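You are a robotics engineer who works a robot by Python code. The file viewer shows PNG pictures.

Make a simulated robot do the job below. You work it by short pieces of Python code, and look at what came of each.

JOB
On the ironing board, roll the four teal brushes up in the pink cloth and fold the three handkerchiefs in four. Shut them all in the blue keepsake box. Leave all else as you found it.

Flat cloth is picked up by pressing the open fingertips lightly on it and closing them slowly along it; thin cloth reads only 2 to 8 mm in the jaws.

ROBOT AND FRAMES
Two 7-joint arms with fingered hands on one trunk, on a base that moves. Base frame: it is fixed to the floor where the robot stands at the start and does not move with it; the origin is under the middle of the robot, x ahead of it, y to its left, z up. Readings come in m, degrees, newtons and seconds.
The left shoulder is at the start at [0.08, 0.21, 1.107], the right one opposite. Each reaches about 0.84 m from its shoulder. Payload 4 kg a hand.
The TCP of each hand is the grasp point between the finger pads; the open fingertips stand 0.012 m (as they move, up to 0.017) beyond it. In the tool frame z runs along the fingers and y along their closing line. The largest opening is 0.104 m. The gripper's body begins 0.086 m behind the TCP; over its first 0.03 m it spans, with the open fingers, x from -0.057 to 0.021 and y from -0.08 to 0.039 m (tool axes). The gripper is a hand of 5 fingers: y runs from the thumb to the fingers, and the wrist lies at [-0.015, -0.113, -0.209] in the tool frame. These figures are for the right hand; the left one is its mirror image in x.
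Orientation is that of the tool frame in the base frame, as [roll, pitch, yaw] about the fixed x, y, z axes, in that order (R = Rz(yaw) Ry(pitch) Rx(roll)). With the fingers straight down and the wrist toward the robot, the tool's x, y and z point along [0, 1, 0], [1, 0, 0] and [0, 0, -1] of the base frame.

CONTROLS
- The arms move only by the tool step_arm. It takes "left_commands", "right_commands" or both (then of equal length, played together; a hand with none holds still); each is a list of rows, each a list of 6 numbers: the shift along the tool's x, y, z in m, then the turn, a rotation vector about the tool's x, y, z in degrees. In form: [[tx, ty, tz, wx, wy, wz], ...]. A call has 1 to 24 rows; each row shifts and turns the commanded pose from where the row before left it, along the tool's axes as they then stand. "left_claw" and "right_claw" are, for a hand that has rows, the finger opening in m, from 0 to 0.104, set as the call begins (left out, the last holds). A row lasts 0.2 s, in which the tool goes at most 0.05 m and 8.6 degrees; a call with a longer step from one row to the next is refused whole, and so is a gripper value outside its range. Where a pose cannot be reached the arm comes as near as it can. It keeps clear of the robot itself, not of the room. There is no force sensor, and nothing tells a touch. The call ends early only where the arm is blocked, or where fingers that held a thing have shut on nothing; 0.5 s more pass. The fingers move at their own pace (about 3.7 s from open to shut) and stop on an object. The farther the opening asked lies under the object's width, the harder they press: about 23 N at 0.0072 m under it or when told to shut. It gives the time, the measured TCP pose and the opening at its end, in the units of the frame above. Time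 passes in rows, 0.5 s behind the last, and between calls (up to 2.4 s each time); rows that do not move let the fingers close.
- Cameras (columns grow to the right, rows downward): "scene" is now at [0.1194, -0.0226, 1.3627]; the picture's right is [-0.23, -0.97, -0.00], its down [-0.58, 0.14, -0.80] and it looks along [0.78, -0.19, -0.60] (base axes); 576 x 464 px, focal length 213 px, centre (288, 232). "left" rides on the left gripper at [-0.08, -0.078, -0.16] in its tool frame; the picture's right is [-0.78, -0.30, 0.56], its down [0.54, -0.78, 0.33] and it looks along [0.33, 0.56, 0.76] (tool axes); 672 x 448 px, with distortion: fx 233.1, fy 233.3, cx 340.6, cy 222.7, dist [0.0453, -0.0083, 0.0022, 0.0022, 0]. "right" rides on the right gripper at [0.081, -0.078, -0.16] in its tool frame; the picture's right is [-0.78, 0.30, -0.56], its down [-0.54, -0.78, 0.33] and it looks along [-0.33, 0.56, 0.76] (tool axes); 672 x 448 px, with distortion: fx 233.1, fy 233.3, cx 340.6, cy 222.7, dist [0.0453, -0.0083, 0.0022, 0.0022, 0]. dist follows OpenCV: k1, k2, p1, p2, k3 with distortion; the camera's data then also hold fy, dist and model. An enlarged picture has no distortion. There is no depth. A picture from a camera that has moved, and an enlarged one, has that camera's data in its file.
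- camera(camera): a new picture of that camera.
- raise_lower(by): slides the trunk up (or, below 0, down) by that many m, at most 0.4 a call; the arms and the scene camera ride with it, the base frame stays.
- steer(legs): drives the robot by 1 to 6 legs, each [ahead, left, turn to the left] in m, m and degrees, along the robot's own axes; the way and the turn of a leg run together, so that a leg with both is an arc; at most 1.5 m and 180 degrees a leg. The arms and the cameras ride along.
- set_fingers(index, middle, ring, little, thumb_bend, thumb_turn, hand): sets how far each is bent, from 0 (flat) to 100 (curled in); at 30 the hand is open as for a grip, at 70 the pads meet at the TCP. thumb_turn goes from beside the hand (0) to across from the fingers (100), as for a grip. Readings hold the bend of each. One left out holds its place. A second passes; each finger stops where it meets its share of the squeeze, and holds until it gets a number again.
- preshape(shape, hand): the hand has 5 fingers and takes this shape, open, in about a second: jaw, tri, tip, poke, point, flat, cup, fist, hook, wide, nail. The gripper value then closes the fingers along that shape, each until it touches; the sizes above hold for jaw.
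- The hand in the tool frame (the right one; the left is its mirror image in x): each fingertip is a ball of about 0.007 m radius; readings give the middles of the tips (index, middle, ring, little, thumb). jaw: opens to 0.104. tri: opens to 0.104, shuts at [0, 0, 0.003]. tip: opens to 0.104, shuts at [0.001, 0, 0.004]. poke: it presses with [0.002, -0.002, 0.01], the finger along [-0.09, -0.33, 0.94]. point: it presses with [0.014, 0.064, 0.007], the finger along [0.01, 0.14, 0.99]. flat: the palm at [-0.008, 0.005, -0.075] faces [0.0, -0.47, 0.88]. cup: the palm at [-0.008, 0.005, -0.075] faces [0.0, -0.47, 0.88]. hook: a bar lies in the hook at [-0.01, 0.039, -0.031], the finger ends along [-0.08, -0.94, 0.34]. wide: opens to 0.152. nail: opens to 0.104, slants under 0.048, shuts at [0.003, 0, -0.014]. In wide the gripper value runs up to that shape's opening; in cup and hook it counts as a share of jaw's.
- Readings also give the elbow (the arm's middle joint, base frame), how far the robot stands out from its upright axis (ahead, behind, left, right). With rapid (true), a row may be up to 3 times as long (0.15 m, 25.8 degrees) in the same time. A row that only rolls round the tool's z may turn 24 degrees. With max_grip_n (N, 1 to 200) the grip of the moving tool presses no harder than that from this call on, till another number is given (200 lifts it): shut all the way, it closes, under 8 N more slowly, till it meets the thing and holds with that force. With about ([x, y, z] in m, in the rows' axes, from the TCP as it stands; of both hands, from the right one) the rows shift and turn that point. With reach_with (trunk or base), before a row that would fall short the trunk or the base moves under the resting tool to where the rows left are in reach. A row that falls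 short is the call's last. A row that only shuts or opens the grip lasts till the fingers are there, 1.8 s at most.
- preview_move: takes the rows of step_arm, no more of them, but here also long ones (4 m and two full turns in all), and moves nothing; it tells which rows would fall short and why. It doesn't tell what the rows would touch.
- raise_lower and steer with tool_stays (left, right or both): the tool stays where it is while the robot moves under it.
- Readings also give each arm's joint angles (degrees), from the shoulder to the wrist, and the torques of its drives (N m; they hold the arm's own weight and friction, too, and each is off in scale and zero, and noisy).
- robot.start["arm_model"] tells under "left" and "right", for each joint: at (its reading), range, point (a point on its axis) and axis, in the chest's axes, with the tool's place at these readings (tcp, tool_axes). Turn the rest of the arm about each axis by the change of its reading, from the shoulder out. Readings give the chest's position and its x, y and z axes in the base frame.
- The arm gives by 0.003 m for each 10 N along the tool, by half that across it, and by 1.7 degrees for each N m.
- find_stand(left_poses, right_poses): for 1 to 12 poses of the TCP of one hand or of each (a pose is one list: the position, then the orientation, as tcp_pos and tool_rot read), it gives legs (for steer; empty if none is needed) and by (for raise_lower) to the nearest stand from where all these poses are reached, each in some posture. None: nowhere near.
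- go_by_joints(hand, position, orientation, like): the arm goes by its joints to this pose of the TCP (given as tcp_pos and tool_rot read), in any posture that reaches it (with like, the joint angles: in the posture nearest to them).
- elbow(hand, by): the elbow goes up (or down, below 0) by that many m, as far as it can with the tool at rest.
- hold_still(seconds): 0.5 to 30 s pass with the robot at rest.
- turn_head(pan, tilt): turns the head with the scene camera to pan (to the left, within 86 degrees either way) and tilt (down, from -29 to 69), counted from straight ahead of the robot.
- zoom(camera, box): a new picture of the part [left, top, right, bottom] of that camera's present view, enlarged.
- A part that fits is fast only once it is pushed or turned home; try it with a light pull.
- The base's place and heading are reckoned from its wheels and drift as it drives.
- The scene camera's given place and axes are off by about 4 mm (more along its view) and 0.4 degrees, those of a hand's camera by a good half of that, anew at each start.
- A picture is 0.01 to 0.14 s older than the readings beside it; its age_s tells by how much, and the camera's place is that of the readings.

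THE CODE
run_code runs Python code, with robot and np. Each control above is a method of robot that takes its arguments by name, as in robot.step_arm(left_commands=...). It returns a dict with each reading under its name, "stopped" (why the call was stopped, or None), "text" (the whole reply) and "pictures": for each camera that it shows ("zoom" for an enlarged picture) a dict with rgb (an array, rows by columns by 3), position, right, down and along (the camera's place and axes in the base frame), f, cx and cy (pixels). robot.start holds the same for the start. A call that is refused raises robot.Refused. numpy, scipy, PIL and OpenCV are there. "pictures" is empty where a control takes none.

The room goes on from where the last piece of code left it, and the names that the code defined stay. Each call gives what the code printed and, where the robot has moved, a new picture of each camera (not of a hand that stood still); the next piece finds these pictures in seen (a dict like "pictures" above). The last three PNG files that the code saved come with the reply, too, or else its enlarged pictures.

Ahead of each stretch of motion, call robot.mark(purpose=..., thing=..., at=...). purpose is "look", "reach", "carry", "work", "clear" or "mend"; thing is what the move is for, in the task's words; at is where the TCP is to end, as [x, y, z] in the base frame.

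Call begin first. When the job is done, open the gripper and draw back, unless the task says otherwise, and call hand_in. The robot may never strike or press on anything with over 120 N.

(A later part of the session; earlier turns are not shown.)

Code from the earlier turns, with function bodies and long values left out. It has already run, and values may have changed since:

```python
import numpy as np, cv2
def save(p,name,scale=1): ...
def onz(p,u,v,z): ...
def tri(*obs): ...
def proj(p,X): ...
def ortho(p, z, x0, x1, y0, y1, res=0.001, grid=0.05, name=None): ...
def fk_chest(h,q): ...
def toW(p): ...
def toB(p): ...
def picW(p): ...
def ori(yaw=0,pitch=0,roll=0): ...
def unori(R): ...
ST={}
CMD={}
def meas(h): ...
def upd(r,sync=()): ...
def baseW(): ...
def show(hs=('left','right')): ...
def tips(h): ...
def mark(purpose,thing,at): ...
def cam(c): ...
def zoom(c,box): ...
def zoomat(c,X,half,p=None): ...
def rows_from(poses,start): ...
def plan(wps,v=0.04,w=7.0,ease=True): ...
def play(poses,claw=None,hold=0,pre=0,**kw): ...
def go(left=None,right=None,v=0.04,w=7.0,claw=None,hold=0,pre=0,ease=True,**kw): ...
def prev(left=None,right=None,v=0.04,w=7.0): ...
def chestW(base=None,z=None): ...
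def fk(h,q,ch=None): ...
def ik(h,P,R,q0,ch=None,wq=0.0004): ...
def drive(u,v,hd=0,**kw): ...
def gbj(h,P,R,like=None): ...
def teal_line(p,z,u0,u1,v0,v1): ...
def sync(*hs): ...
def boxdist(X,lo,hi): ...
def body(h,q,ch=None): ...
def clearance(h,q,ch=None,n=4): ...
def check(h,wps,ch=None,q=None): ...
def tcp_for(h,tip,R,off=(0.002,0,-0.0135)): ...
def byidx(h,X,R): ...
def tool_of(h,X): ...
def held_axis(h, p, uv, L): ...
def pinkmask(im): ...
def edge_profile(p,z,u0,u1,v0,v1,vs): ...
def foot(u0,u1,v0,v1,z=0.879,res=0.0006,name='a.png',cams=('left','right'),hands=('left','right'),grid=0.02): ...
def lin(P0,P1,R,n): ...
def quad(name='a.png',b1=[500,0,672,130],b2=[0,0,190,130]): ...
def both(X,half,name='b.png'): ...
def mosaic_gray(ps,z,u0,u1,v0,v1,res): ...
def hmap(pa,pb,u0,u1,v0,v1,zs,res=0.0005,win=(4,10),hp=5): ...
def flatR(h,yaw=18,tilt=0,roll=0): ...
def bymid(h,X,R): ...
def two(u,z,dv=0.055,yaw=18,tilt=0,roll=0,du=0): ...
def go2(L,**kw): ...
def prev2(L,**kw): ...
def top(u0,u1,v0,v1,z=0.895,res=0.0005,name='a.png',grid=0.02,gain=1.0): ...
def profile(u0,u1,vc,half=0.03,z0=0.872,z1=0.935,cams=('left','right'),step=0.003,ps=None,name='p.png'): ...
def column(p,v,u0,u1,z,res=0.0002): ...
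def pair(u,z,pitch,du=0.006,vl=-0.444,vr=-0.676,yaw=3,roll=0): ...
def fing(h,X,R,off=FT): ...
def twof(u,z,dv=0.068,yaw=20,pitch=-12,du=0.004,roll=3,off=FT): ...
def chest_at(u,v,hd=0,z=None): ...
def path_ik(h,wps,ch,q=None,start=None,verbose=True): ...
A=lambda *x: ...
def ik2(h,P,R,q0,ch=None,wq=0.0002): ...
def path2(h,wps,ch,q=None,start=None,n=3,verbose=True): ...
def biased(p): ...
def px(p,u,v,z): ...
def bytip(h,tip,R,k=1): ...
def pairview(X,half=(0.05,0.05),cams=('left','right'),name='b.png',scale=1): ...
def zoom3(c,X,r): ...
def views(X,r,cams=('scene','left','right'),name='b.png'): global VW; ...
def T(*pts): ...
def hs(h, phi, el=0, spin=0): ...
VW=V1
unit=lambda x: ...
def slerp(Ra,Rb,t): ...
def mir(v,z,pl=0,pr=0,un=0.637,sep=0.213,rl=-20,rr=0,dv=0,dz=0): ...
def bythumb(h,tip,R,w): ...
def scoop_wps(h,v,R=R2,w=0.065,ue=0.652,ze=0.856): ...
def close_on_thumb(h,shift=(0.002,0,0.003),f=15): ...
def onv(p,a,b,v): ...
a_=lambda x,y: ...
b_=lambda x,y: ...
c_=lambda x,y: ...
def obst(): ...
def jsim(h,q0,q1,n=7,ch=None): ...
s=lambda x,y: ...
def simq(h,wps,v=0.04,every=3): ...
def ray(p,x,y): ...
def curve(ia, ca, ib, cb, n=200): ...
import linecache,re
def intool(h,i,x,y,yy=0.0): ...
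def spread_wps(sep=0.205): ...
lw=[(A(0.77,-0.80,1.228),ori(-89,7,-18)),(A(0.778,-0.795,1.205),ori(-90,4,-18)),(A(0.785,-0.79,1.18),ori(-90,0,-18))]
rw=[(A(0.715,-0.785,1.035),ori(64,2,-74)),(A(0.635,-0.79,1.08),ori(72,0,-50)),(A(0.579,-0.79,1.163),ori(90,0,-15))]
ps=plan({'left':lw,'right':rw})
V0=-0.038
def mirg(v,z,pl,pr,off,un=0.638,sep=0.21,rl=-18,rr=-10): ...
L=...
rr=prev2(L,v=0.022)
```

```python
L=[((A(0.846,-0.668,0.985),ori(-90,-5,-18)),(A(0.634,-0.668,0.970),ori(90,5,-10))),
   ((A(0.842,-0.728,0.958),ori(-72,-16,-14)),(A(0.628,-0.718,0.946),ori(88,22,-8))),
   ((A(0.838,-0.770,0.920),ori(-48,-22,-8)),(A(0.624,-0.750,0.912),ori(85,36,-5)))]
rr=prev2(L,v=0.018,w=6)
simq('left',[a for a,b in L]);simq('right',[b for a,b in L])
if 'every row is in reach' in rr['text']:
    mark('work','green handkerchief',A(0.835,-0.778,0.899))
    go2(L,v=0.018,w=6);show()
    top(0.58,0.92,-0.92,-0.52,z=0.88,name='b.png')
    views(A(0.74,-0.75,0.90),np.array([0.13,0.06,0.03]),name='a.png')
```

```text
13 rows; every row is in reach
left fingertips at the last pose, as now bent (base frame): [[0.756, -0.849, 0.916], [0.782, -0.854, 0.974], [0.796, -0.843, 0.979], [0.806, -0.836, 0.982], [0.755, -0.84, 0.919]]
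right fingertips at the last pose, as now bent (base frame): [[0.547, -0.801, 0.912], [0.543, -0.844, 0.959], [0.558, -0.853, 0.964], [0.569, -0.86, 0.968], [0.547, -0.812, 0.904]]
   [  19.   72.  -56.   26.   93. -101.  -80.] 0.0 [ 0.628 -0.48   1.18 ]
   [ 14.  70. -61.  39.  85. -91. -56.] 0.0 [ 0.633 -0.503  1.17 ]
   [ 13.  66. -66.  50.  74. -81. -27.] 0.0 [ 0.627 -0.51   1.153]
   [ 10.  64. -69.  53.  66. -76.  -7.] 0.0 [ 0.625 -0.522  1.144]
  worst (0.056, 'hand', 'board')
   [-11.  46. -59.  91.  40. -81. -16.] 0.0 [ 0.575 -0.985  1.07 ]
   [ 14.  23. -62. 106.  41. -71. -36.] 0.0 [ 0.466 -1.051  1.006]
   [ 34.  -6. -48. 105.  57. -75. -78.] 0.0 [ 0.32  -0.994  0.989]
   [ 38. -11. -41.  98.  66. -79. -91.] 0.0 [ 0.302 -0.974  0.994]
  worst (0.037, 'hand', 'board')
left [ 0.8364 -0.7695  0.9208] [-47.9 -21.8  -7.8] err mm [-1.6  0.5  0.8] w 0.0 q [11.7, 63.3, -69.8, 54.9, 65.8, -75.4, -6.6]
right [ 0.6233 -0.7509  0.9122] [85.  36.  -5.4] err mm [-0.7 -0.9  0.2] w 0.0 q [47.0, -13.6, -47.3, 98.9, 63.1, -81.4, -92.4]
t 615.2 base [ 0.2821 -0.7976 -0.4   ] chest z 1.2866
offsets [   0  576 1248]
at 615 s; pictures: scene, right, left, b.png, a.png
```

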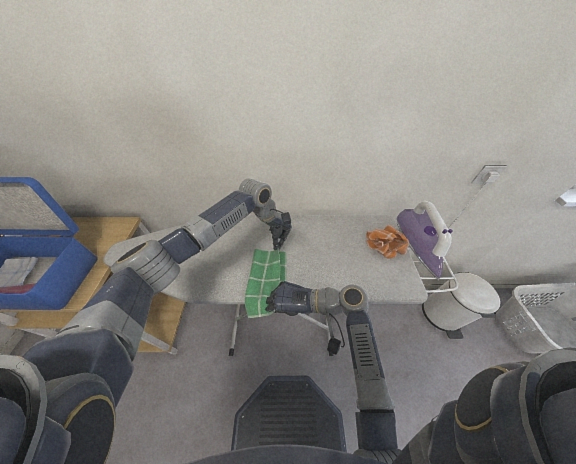

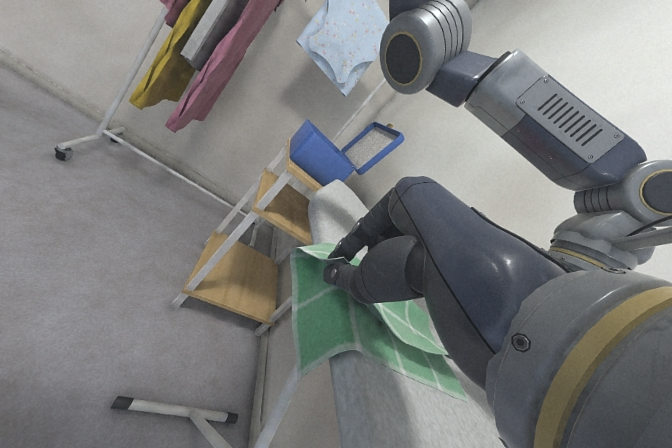

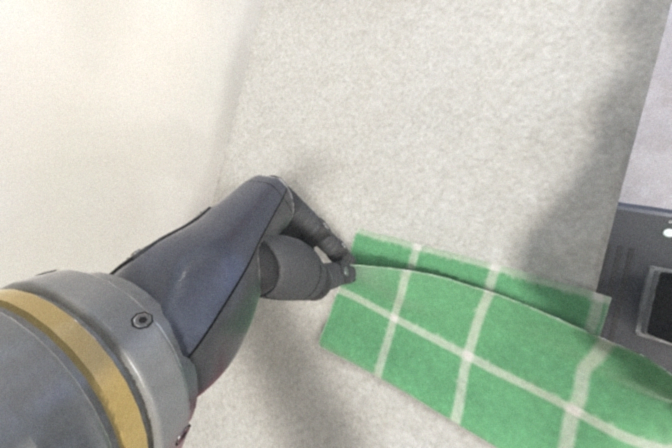

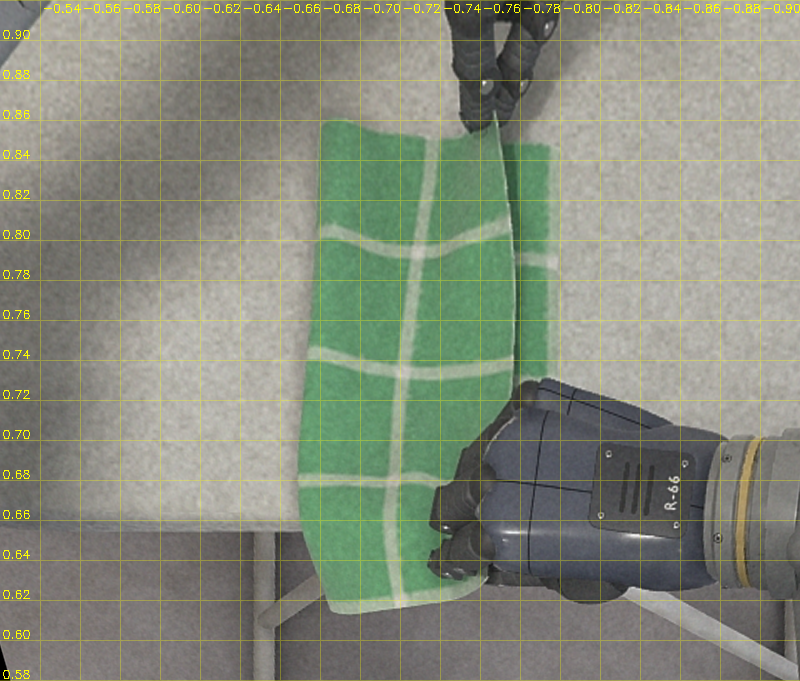

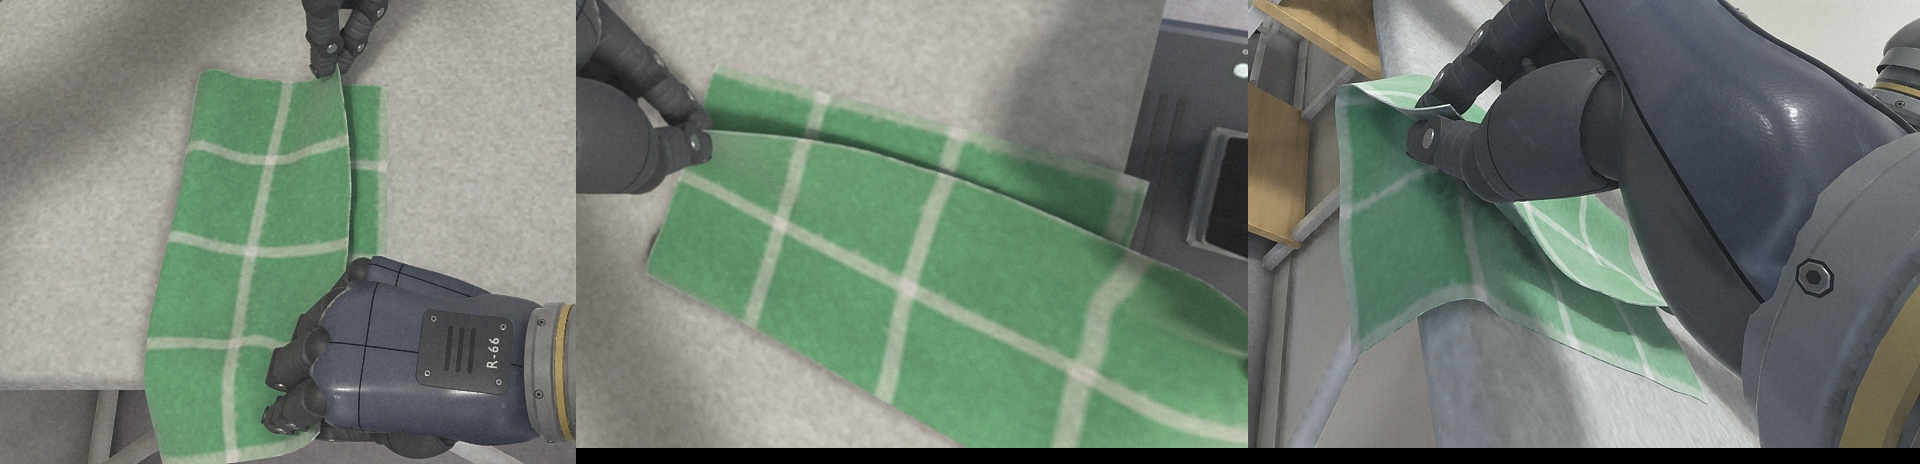

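```python
Rl=ori(-45,-22,-8);Rr=ori(84,42,-3)
L=[((A(0.838,-0.777,0.908),Rl),(A(0.624,-0.766,0.900),Rr)),((A(0.837,-0.780,0.898),Rl),(A(0.625,-0.769,0.890),Rr))]
simq('right',[b for a,b in L])
go2(L,v=0.008,w=5);show();print(tips('left')[[0,4]].round(4),tips('right')[[0,4]].round(4))
top(0.58,0.92,-0.92,-0.52,z=0.882,name='b.png')
views(A(0.74,-0.75,0.90),np.array([0.13,0.06,0.03]),name='a.png')
```

```text
[ 49. -12. -46.  95.  69. -84. -95.] 0.0 [ 0.304 -0.959  0.997]
   [  50.  -11.  -44.   89.   72.  -86. -100.] 0.0 [ 0.308 -0.961  0.996]
  worst (0.016, 'hand', 'board')
left [ 0.8361 -0.7799  0.8983] [-45.3 -21.9  -8. ] err mm [-0.9  0.1  0.3] w 0.0 q [9.6, 61.4, -69.8, 52.3, 64.1, -72.4, -4.3]
right [ 0.6245 -0.7694  0.8895] [84.1 41.9 -3.4] err mm [-0.5 -0.4 -0.5] w 0.0 q [49.4, -12.2, -43.0, 90.2, 71.0, -85.7, -100.7]
t 616.7 base [ 0.2821 -0.7976 -0.4   ] chest z 1.2866
[[ 0.8353 -0.782   0.8944]
 [ 0.8326 -0.7735  0.8969]] [[ 0.6237 -0.763   0.8897]
 [ 0.6243 -0.7722  0.8814]]
offsets [   0  576 1248]
at 617 s; pictures: scene, right, left, b.png, a.png
```

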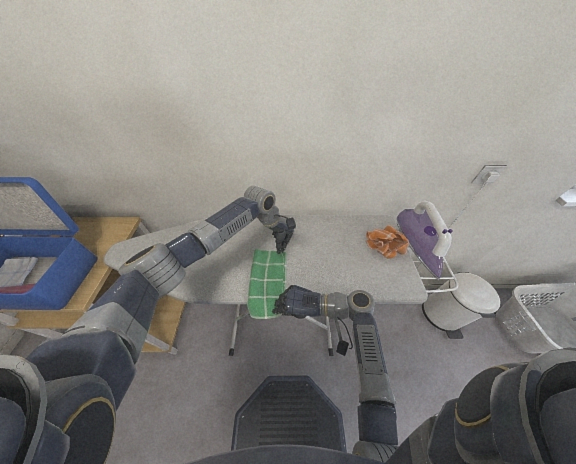

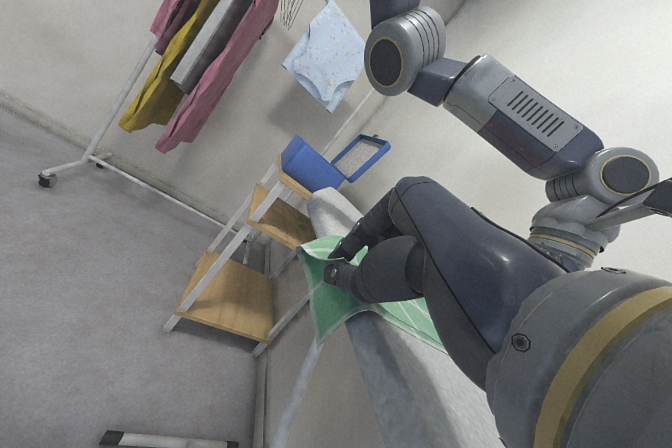

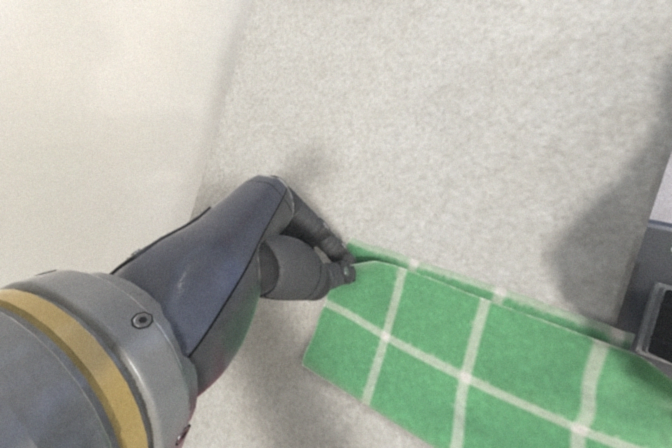

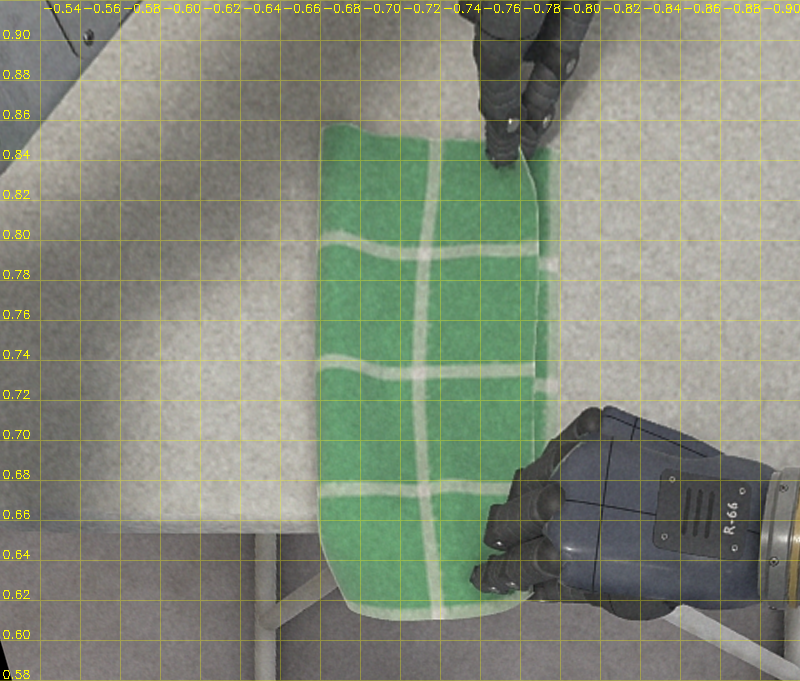

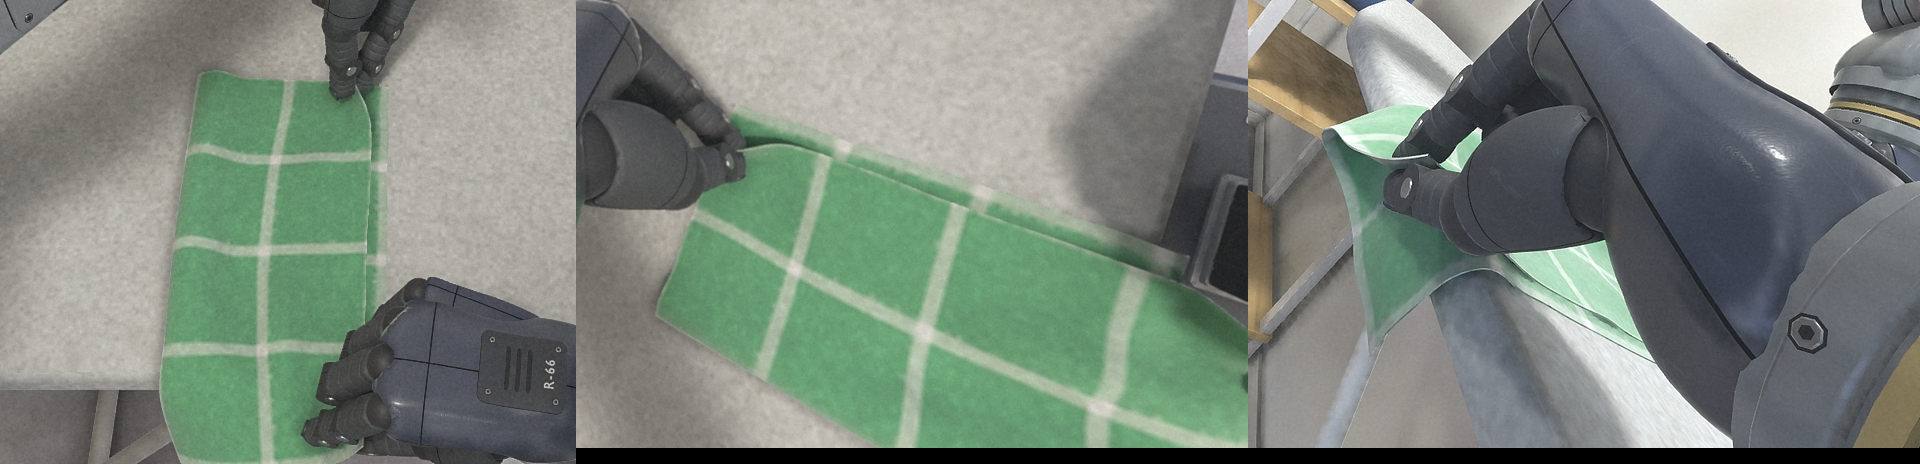

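```python
go2([((A(0.833,-0.785,0.898),Rl),(A(0.621,-0.775,0.890),Rr))],v=0.004)
mark('clear','green handkerchief',A(0.68,-0.93,1.0))
play({'left':lin(A(0.833,-0.785,0.898),A(0.837,-0.789,0.905),Rl,4),'right':lin(A(0.621,-0.775,0.890),A(0.620,-0.779,0.895),Rr,4)},claw={'left':0.028,'right':0.024})
L=[((A(0.842,-0.792,0.925),ori(-45,-18,-6)),(A(0.616,-0.805,0.902),Rr)),((A(0.838,-0.785,0.955),ori(-38,-10,-3)),(A(0.612,-0.84,0.925),ori(82,36,0)))]
go2(L,v=0.013);show()
top(0.58,0.92,-0.92,-0.52,z=0.882,name='b.png')
views(A(0.74,-0.75,0.90),np.array([0.13,0.06,0.03]),name='a.png')
```

```text
left [ 0.8362 -0.7853  0.9556] [-38.2  -9.9  -3. ] err mm [-1.8 -0.3  0.6] w 0.0276 q [19.3, 60.4, -71.8, 74.1, 54.1, -70.0, 11.2]
right [ 0.6108 -0.8405  0.9258] [81.9 36.2 -0.2] err mm [-1.2 -0.5  0.8] w 0.0226 q [50.7, -11.1, -33.1, 101.9, 67.4, -100.5, -90.7]
t 621.0 base [ 0.2821 -0.7976 -0.4   ] chest z 1.286
offsets [   0  576 1248]
at 621 s; pictures: scene, right, left, b.png, a.png
```

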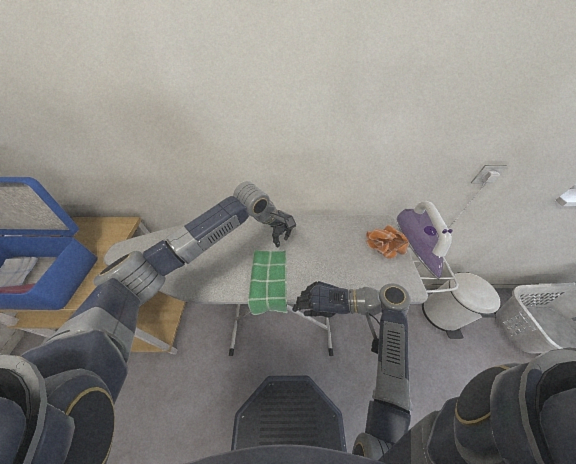

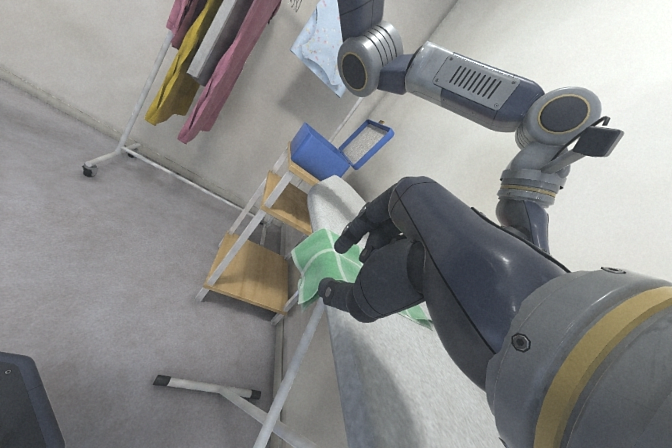

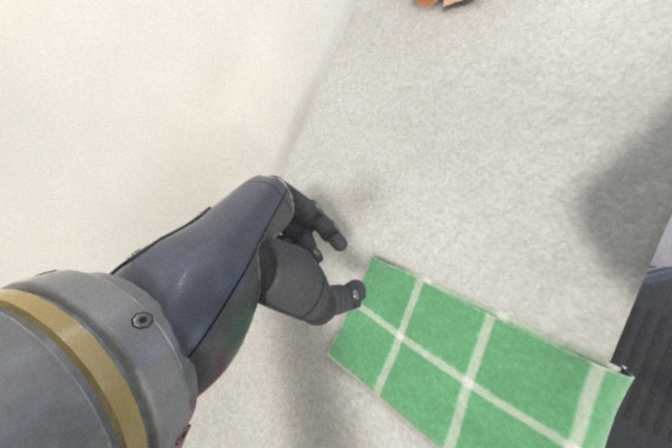

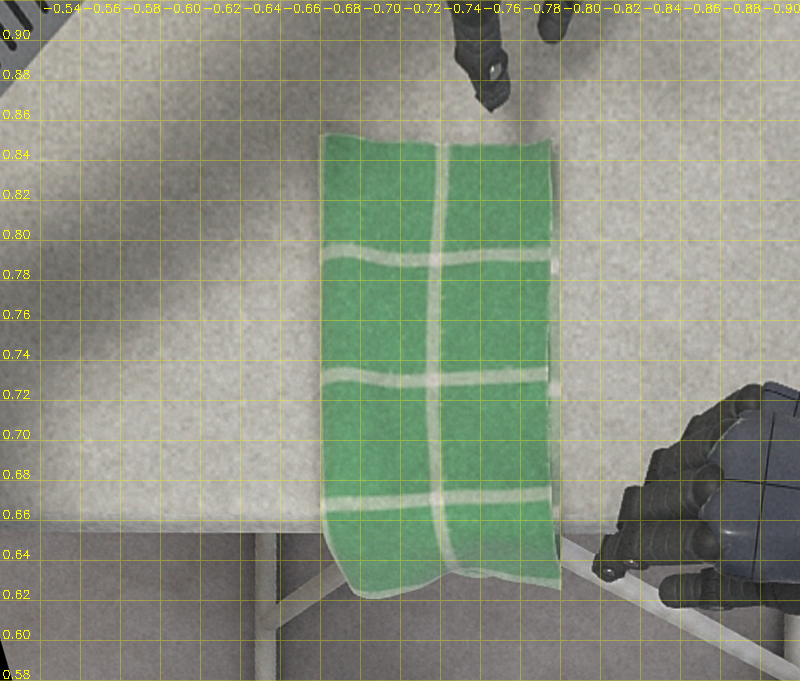

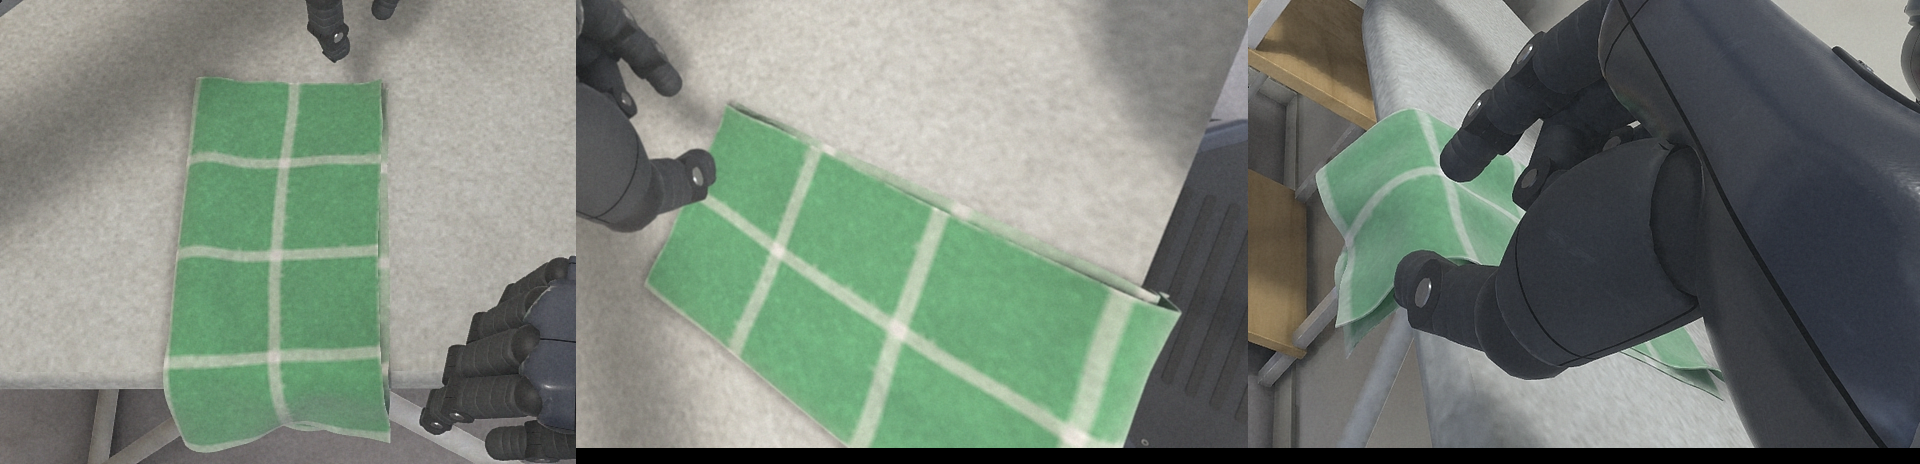

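```python
views(A(0.635,-0.74,0.865),np.array([0.03,0.07,0.03]),cams=('scene','right'),name='a.png')
```

```text
offsets [  0 576]
at 621 s; pictures: a.png
```

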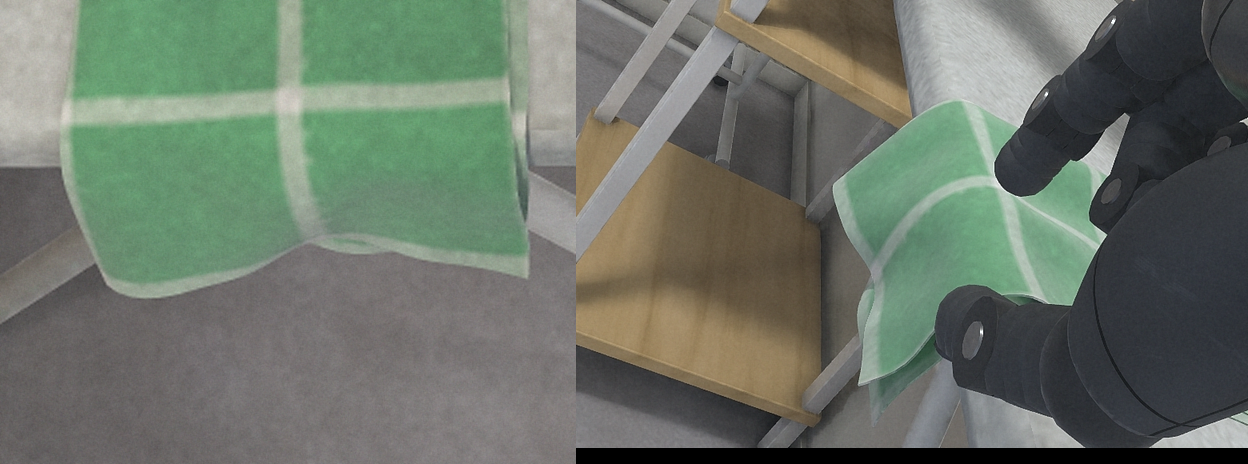

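```python
print('fold corner',T((108,288),(835,186)))
print('mid stripe',T((312,238),(873,273)))
print('open corner',T((528,277),(860,385)))
print('cross',T((289,100),(999,182)))
_=curve(0,[(130,298),(200,289),(260,266),(400,243),(470,265)],1,[(833,186),(840,215),(858,250),(872,272),(873,300),(866,335),(860,385)])
_=curve(0,[(335,250),(365,254),(395,250)],1,[(868,290),(860,298),(858,315),(864,345),(870,390),(873,425)])
```

```text
fold corner (array([ 0.6398, -0.6875,  0.8266]), 0.0019)
mid stripe (array([ 0.6496, -0.7419,  0.8346]), 0.0024)
open corner (array([ 0.6382, -0.7997,  0.8381]), 0.0021)
cross (array([ 0.6656, -0.7387,  0.8886]), 0.0023)
(130, 298) [ 0.6399 -0.6937  0.8243] 0.0
(200, 289) [ 0.641  -0.7127  0.8279] 0.0001
(260, 266) [ 0.6465 -0.7285  0.8296] 0.0001
(400, 243) [ 0.6606 -0.7645  0.8056] 0.0008
(470, 265) [ 0.6475 -0.7844  0.824 ] 0.0019
(335, 250) [ 0.6564 -0.7472  0.8132] 0.0
(365, 254) [ 0.6539 -0.7557  0.8172] 0.0
(395, 250) [ 0.6554 -0.7639  0.8161] 0.0001
at 621 s; pictures: none, as the robot has not moved
```

```python
def intoolx(h,i,x,y,xx=0.0):
    zs,off=VW;P,R=meas(h);o,d=ray(zs[i],x-off[i],y);o=R.T@(o-P);d=R.T@d;t=(xx-o[0])/d[0];return (o+t*d).round(4)
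print('mid DIP',intoolx('right',1,1112,191,0.0),'idx DIP',intoolx('right',1,1042,101,0.011),'idx PIP',intoolx('right',1,1107,27,0.013),'thumb IP',intoolx('right',1,974,339,0.009))
print(np.round(ST['right_fingertips'],4))
P,R=meas('right')
views(P+R@A(0,0.0,-0.04),0.05,cams=('scene','right'),name='a.png')
```

```text
mid DIP [ 0.      0.0039 -0.0346] idx DIP [ 0.011   0.0255 -0.0157] idx PIP [ 0.013   0.0347 -0.0366] thumb IP [ 0.009  -0.0281 -0.0183]
[[ 0.0005  0.0197  0.0037]
 [-0.0084 -0.0041 -0.0467]
 [-0.0255 -0.0071 -0.0559]
 [-0.0363 -0.0079 -0.0612]
 [-0.0004 -0.0198  0.0025]]
offsets [  0 576]
at 621 s; pictures: a.png
```

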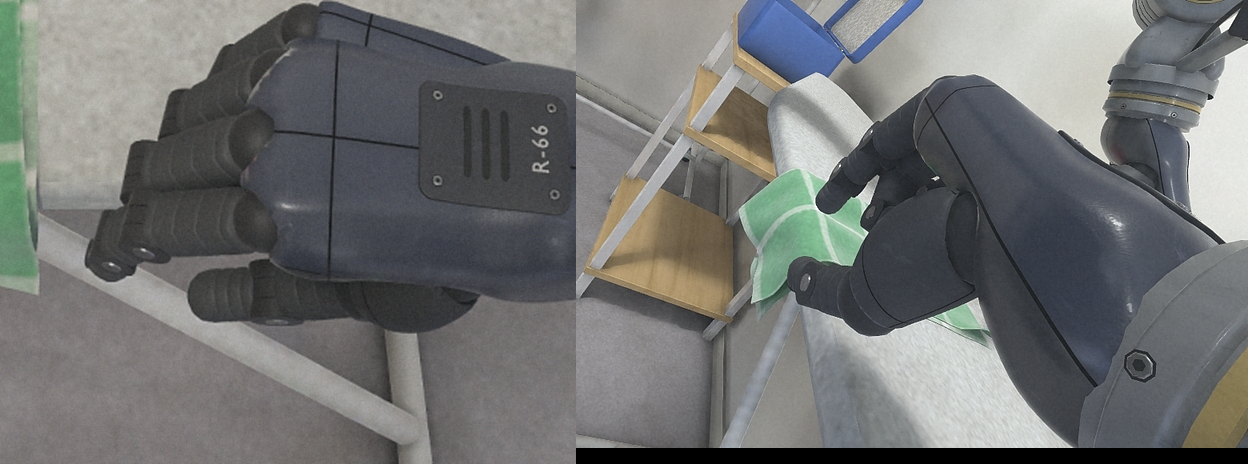

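```python
vS=-0.735;wS=0.09
RS=ori(0,88,0)
sc=[(A(0.63,vS,0.93),ori(0,50,0)),bythumb('left',[0.615,vS,0.805],RS,wS),bythumb('left',[0.672,vS,0.80],RS,wS),bythumb('left',[0.64,vS,0.835],ori(0,78,0),0.07),bythumb('left',[0.63,vS,0.878],ori(0,62,0),0.05),
    (A(0.53,vS,0.952),ori(0,19,0)),(A(0.57,vS,0.985),ori(0,8,0)),(A(0.69,vS,0.955),ori(0,-20,0)),(A(0.715,vS,0.909),ori(0,-34,0))]
for bu,bv,cz in [(0.15,-0.80,1.287),(0.15,-0.80,1.22),(0.13,-0.83,1.21)]:
    print(bu,bv,cz);ch=chest_at(bu,bv,0,cz)
    path2('left',sc,ch,start=(CMD['left'][0]+A(bu-0.282,bv+0.798,0),CMD['left'][1]),n=3)
```

```text
0.15 -0.8 1.287
   left [ 0.63  -0.735  0.93 ] e 0.0001 margin 16 q [  52.   36. -131.   96.  -64.  -76.  107.] el [ 0.33 -0.43  1.05] [(0.07, 'hand', 'board')]
   left [ 0.614 -0.735  0.858] e 0.0002 margin 16 q [  -8.   11.  -53.   26. -126. -100.  155.] el [ 0.28 -0.58  0.99] [(0.061, 'hand', 'board')]
   left [ 0.671 -0.735  0.853] e 0.001 margin 3 q [ -27.   24.  -36.    5. -123. -101.  165.] el [ 0.33 -0.63  1.01] [(0.007, 'hand', 'board')]
   left [ 0.646 -0.735  0.878] e 0.0 margin 30 q [  36.   16. -106.   50. -110.  -85.  142.] el [ 0.29 -0.52  1.  ] [(0.031, 'hand', 'board')]
   left [ 0.643 -0.735  0.909] e 0.0001 margin 18 q [  53.   28. -129.   79.  -85.  -75.  121.] el [ 0.31 -0.46  1.03] [(0.042, 'hand', 'board')]
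   left [ 0.53  -0.735  0.952] e 0.0001 margin 20 q [  52.   39. -127.  123.  -25.  -90.   82.] el [ 0.34 -0.42  1.06] [(0.145, 'hand', 'board')]
   left [ 0.57  -0.735  0.985] e 0.0 margin 26 q [ 25.   9. -63. 121. -19. -89.  34.] el [ 0.26 -0.56  0.99] [(0.148, 'hand', 'board')]
   left [ 0.69  -0.735  0.955] e 0.0 margin 29 q [ 20.  63. -74.  75.  47. -86.  49.] el [ 0.48 -0.48  1.15] [(0.092, 'hand', 'board')]
   left [ 0.715 -0.735  0.909] e 0.0 margin 32 q [  7.  66. -70.  44.  57. -84.  34.] el [ 0.5  -0.54  1.16] [(0.034, 'hand', 'board')]
0.15 -0.8 1.22
   left [ 0.63  -0.735  0.93 ] e 0.0 margin 21 q [  52.   39. -126.  108.  -58.  -77.   96.] el [ 0.34 -0.42  0.99] [(0.07, 'hand', 'board')]
   left [ 0.614 -0.735  0.858] e 0.0 margin 28 q [  60.   10. -118.   55. -130.  -88.  143.] el [ 0.25 -0.53  0.93] [(0.061, 'hand', 'board')]
   left [ 0.671 -0.735  0.853] e 0.0 margin 25 q [  22.   16.  -84.   45. -121.  -88.  146.] el [ 0.3  -0.54  0.93] [(0.006, 'hand', 'board')]
   left [ 0.646 -0.735  0.878] e 0.0 margin 24 q [  55.   21. -123.   70. -107.  -79.  131.] el [ 0.29 -0.48  0.94] [(0.031, 'hand', 'board')]
   left [ 0.643 -0.735  0.909] e 0.0 margin 18 q [  53.   34. -129.   94.  -77.  -77.  110.] el [ 0.33 -0.44  0.98] [(0.042, 'hand', 'board')]
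   left [ 0.53  -0.735  0.952] e 0.0 margin 15 q [  64.   16. -119.  132.  -32.  -90.   50.] el [ 0.26 -0.5   0.93] [(0.145, 'hand', 'board')]
   left [ 0.57  -0.735  0.985] e 0.0 margin 21 q [  86.  -40. -107.  126.  -43.  -82.   -8.] el [ 0.2  -0.78  0.99] [(0.148, 'hand', 'board')]
   left [ 0.69  -0.735  0.955] e 0.0755 margin 1 q [ 106.  -65. -102.   96.  -62.  -76.  -16.] el [ 0.29 -0.85  1.09] [(0.086, 'hand', 'board')]
   left [ 0.715 -0.735  0.909] e 0.1273 margin 1 q [106. -65. -96.  90. -65. -75. -13.] el [ 0.29 -0.86  1.09] [(0.037, 'hand', 'board')]
0.13 -0.83 1.21
   left [ 0.63  -0.735  0.93 ] e 0.0 margin 22 q [  62.   39. -125.  110.  -58.  -67.   94.] el [ 0.29 -0.44  0.98] [(0.07, 'hand', 'board')]
   left [ 0.614 -0.735  0.858] e 0.0 margin 27 q [  60.   16. -120.   58. -124.  -86.  144.] el [ 0.24 -0.53  0.92] [(0.061, 'hand', 'board')]
   left [ 0.671 -0.735  0.853] e 0.0 margin 25 q [  31.   22.  -98.   48. -114.  -87.  147.] el [ 0.3  -0.54  0.93] [(0.006, 'hand', 'board')]
   left [ 0.646 -0.735  0.878] e 0.0 margin 24 q [  63.   22. -123.   72. -111.  -73.  134.] el [ 0.25 -0.5   0.94] [(0.03, 'hand', 'board')]
   left [ 0.643 -0.735  0.909] e 0.0 margin 19 q [  62.   34. -128.   96.  -80.  -67.  111.] el [ 0.28 -0.45  0.97] [(0.042, 'hand', 'board')]
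   left [ 0.53  -0.735  0.952] e 0.0001 margin 13 q [  70.   18. -114.  134.  -24.  -87.   44.] el [ 0.23 -0.52  0.93] [(0.145, 'hand', 'board')]
   left [ 0.57  -0.735  0.985] e 0.0001 margin 11 q [  96.  -44. -108.  125.  -40.  -83.  -18.] el [ 0.22 -0.83  0.99] [(0.148, 'hand', 'board')]
   left [ 0.69  -0.735  0.955] e 0.0988 margin 1 q [ 106.  -65. -101.   99.  -62.  -73.  -19.] el [ 0.27 -0.88  1.08] [(0.083, 'hand', 'board')]
   left [ 0.715 -0.735  0.909] e 0.1494 margin 1 q [106. -65. -96.  92. -66. -72. -16.] el [ 0.27 -0.89  1.08] [(0.035, 'hand', 'board')]
at 621 s; pictures: none, as the robot has not moved
```

```python
L=[((A(0.81,-0.765,0.985),ori(-20,5,0)),(A(0.66,-0.89,0.985),ori(66,22,0))),
   ((A(0.775,-0.738,1.0),ori(-3,32,0)),(A(0.80,-0.92,1.045),ori(45,8,0)))]
rr=prev2(L,v=0.035);simq('left',[a for a,b in L]);simq('right',[b for a,b in L])
if 'every row is in reach' in rr['text']:
    mark('reach','green handkerchief',A(0.67,-0.735,0.853))
    go2(L,v=0.035,claw={'left':0.09})
    drive(0.11,-0.80,0)
    upd(robot.raise_lower(by=-0.065),('left','right'));show()
    views(A(0.645,-0.74,0.85),np.array([0.03,0.07,0.04]),name='a.png')
```

```text
10 rows; every row is in reach
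left fingertips at the last pose, as now bent (base frame): [[0.717, -0.813, 1.008], [0.671, -0.798, 1.039], [0.666, -0.78, 1.044], [0.664, -0.768, 1.048], [0.681, -0.807, 0.986]]
right fingertips at the last pose, as now bent (base frame): [[0.72, -0.981, 1.044], [0.702, -1.006, 1.091], [0.71, -1.022, 1.1], [0.715, -1.032, 1.105], [0.69, -1.006, 1.04]]
   [ 20.  60. -72.  76.  52. -70.  14.] 0.0 [ 0.601 -0.482  1.13 ]
   [ 30.  52. -76.  96.  29. -72.  36.] 0.0 [ 0.559 -0.458  1.095]
   [ 40.  38. -87. 111.  -2. -72.  51.] 0.0 [ 0.497 -0.455  1.05 ]
   [  53.   31. -105.  114.  -30.  -68.   65.] 0.0 [ 0.448 -0.451  1.031]
  worst (0.105, 'hand', 'board')
   [  51.  -10.  -33.  104.   66. -100.  -88.] 0.0 [ 0.313 -0.961  0.994]
   [ 49.  -0. -36. 116.  58. -95. -63.] 0.0 [ 0.345 -1.002  0.987]
   [ 37.  25. -37. 110.  49. -89. -32.] 0.0 [ 0.446 -1.085  1.008]
   [ 31.  36. -36. 101.  46. -88. -22.] 0.0 [ 0.499 -1.102  1.035]
  worst (0.061, 'hand', 'board')
left [ 0.6024 -0.7366  0.9358] [-2.5 31.9  0. ] err mm [0. 0. 0.] w 0.0924 q [53.7, 31.3, -106.9, 115.5, -30.3, -69.0, 65.6]
right [ 0.6306 -0.9189  0.9809] [45.5  8.  -0.2] err mm [0. 0. 0.] w 0.0226 q [33.2, 37.0, -39.3, 102.3, 47.2, -86.8, -20.2]
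t 626.8 base [ 0.1148 -0.8005  0.3   ] chest z 1.2209
offsets [   0  576 1248]
at 627 s; pictures: scene, right, left, a.png
```

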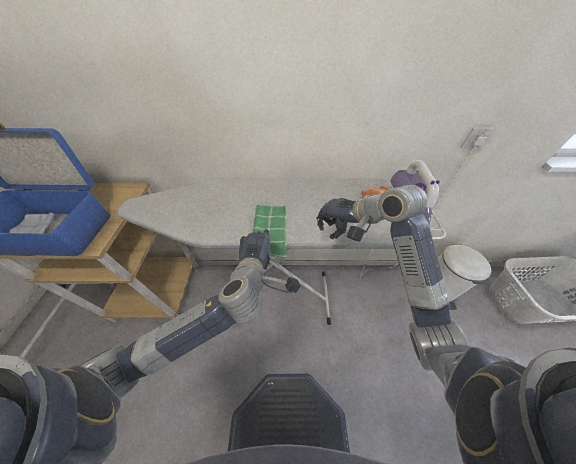

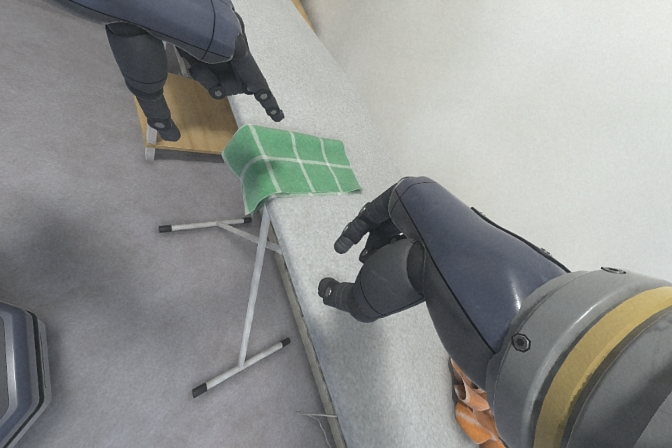

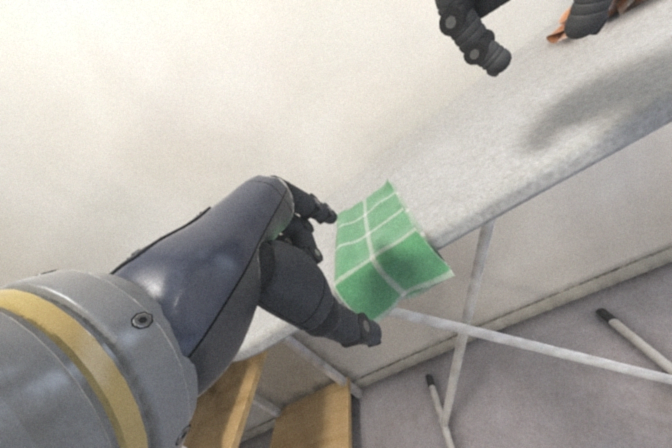

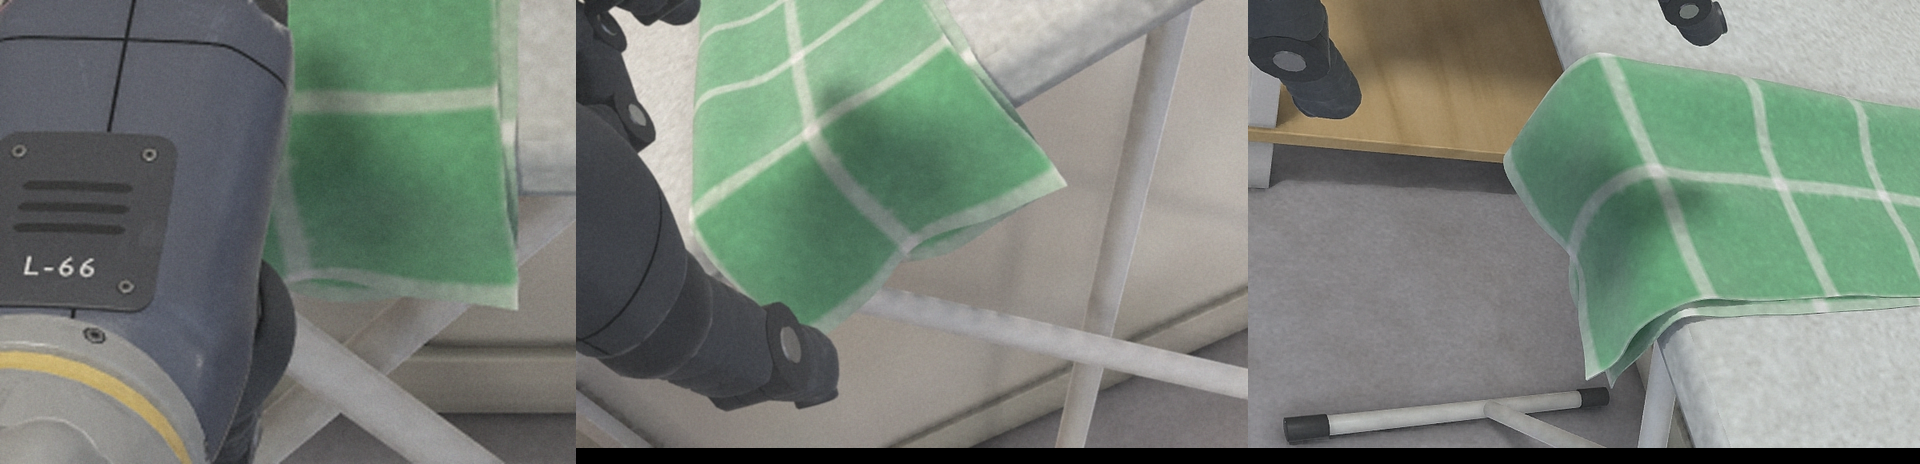

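```python
print('mid',T((293,277),(908,248),(1573,258)))
print('open corner',T((518,308),(1067,185),(1586,380)))
print('cross',T((811,133),(1658,171)))
_=curve(1,[(912,258),(940,251),(975,234)],0,[(290,297),(320,301),(360,303),(400,298),(440,299)])
_=curve(1,[(830,335),(870,295)],2,[(1504,160),(1515,185),(1545,228),(1570,258)])
print('leg',T((885,300),(310,335)) )
_=curve(1,[(885,300),(1000,330),(1100,355)],0,[(290,320),(380,390),(460,455)])
print(np.round(ST['left_fingertips'],4))
print('thumb IP',intoolx('left',1,791,344,-0.009))
wS=0.0924;vS=-0.736
RS=ori(0,85,0)
sc=[bythumb('left',[0.595,vS,0.835],ori(0,66,0),wS),bythumb('left',[0.625,vS,0.803],RS,wS),bythumb('left',[0.669,vS,0.803],RS,wS)]
prev(sc,v=0.02);simq('left',sc)
```

```text
mid (array([ 0.651 , -0.7398,  0.8327]), 0.0008)
open corner (array([ 0.6368, -0.7988,  0.8392]), 0.0014)
cross (array([ 0.667 , -0.7365,  0.8865]), 0.0008)
(912, 258) [ 0.6448 -0.741   0.8334] 0.0
(940, 251) [ 0.648  -0.7496  0.827 ] 0.0001
(975, 234) [ 0.6511 -0.7628  0.8231] 0.0001
(830, 335) [ 0.6419 -0.697   0.8219] 0.0
(870, 295) [ 0.645  -0.719   0.8272] 0.0001
leg (array([ 0.6054, -0.745 ,  0.8696]), 0.0056)
(885, 300) [ 0.6197 -0.7384  0.8542] 0.0108
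(1000, 330) [ 0.7505 -0.7177  0.653 ] 0.0092
(1100, 355) [ 1.3479 -0.6299 -0.2746] 0.0
[[ 0.0004  0.052   0.0035]
 [ 0.0077 -0.0032 -0.0476]
 [ 0.0246 -0.0072 -0.0559]
 [ 0.0363 -0.0079 -0.0623]
 [-0.0003 -0.0529  0.0025]]
thumb IP [-0.009  -0.0507 -0.0171]
12 rows; every row is in reach
left fingertips at the last pose, as now bent (base frame): [[0.605, -0.799, 0.908], [0.549, -0.785, 0.858], [0.543, -0.768, 0.855], [0.538, -0.756, 0.854], [0.595, -0.798, 0.804]]
   [  55.   31. -110.  114.  -35.  -67.   69.] 0.0 [ 0.271 -0.448  0.967]
   [  58.   32. -126.  100.  -68.  -68.  100.] 0.0 [ 0.272 -0.438  0.973]
   [  46.   28. -124.   74.  -92.  -82.  126.] 0.0 [ 0.289 -0.469  0.962]
   [  21.   28. -106.   48.  -96.  -92.  142.] 0.0 [ 0.323 -0.521  0.958]
   [  16.   29. -102.   44.  -94.  -91.  144.] 0.0 [ 0.334 -0.529  0.962]
  worst (0.009, 'hand', 'board')
at 627 s; pictures: scene
```

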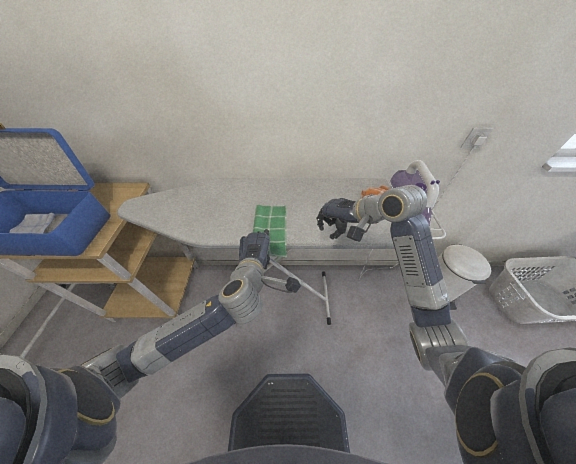

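```python
sc=[bythumb('left',[0.595,vS,0.838],ori(0,64,0),wS),bythumb('left',[0.625,vS,0.809],RS,wS),bythumb('left',[0.668,vS,0.808],RS,wS),
    bythumb('left',[0.665,vS,0.821],RS,wS),bythumb('left',[0.648,vS,0.832],ori(0,83,0),wS),bythumb('left',[0.633,vS,0.850],ori(0,77,0),wS),bythumb('left',[0.629,vS,0.872],ori(0,68,0),wS)]
vv=[0.03,0.02,0.012,0.006,0.007,0.007,0.007]
rr=prev(sc,v=vv)
if 'every row is in reach' in rr['text']:
    go(sc,v=vv,w=6);show(['left']);print(tips('left')[[0,4]].round(4))
    views(A(0.635,-0.74,0.875),np.array([0.03,0.07,0.03]),cams=('left','right'),name='a.png')
```

```text
25 rows; every row is in reach
left fingertips at the last pose, as now bent (base frame): [[0.595, -0.798, 0.97], [0.528, -0.783, 0.938], [0.52, -0.765, 0.937], [0.515, -0.754, 0.939], [0.555, -0.794, 0.873]]
left [ 0.6464 -0.736   0.9231] [-0.3 68.2  0.5] err mm [-0.2 -0.  -0.5] w 0.0924 q [55.9, 25.4, -117.5, 86.6, -92.2, -64.4, 114.7]
t 632.4 base [ 0.1148 -0.8005  0.3   ] chest z 1.2208
[[ 0.669  -0.7357  0.9701]
 [ 0.6291 -0.7362  0.8731]]
offsets [  0 672]
at 632 s; pictures: scene, left, a.png
```

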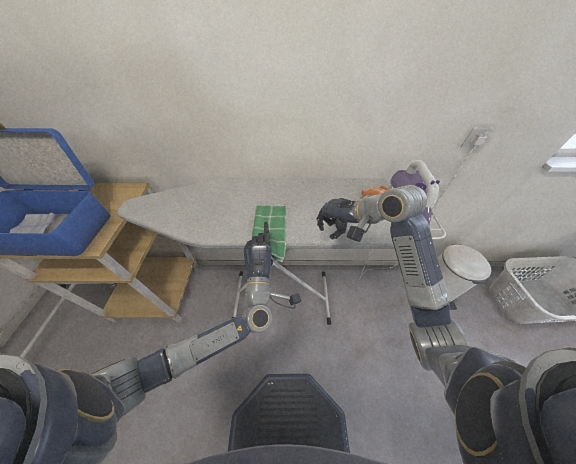

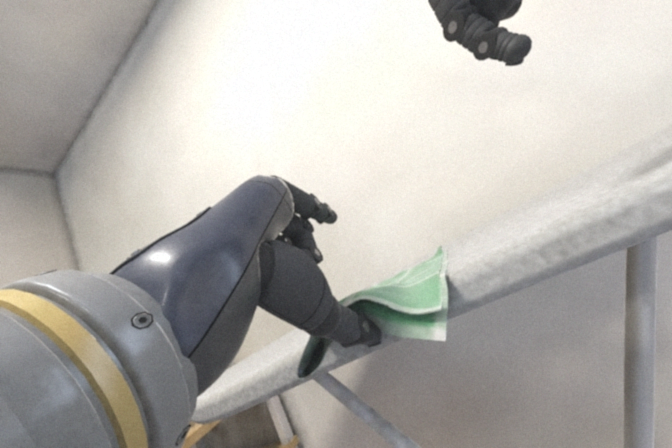

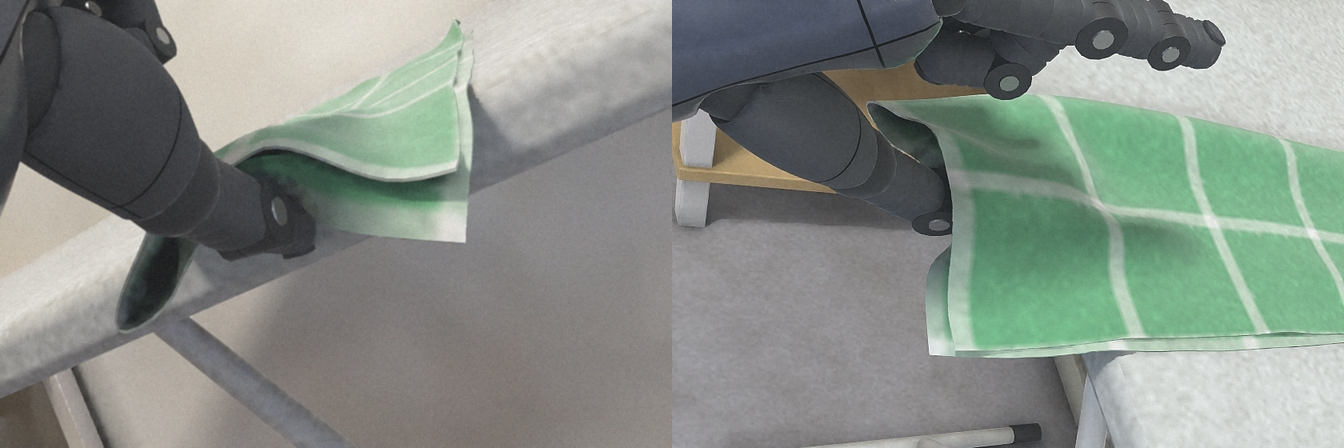

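```python
views(A(0.628,-0.745,0.875),0.022,cams=('left','right'),name='a.png')
views(A(0.628,-0.74,0.872),np.array([0.02,0.055,0.02]),cams=('scene','left','right'),name='b.png')
```

```text
offsets [  0 672]
offsets [   0  576 1248]
at 632 s; pictures: a.png, b.png
```

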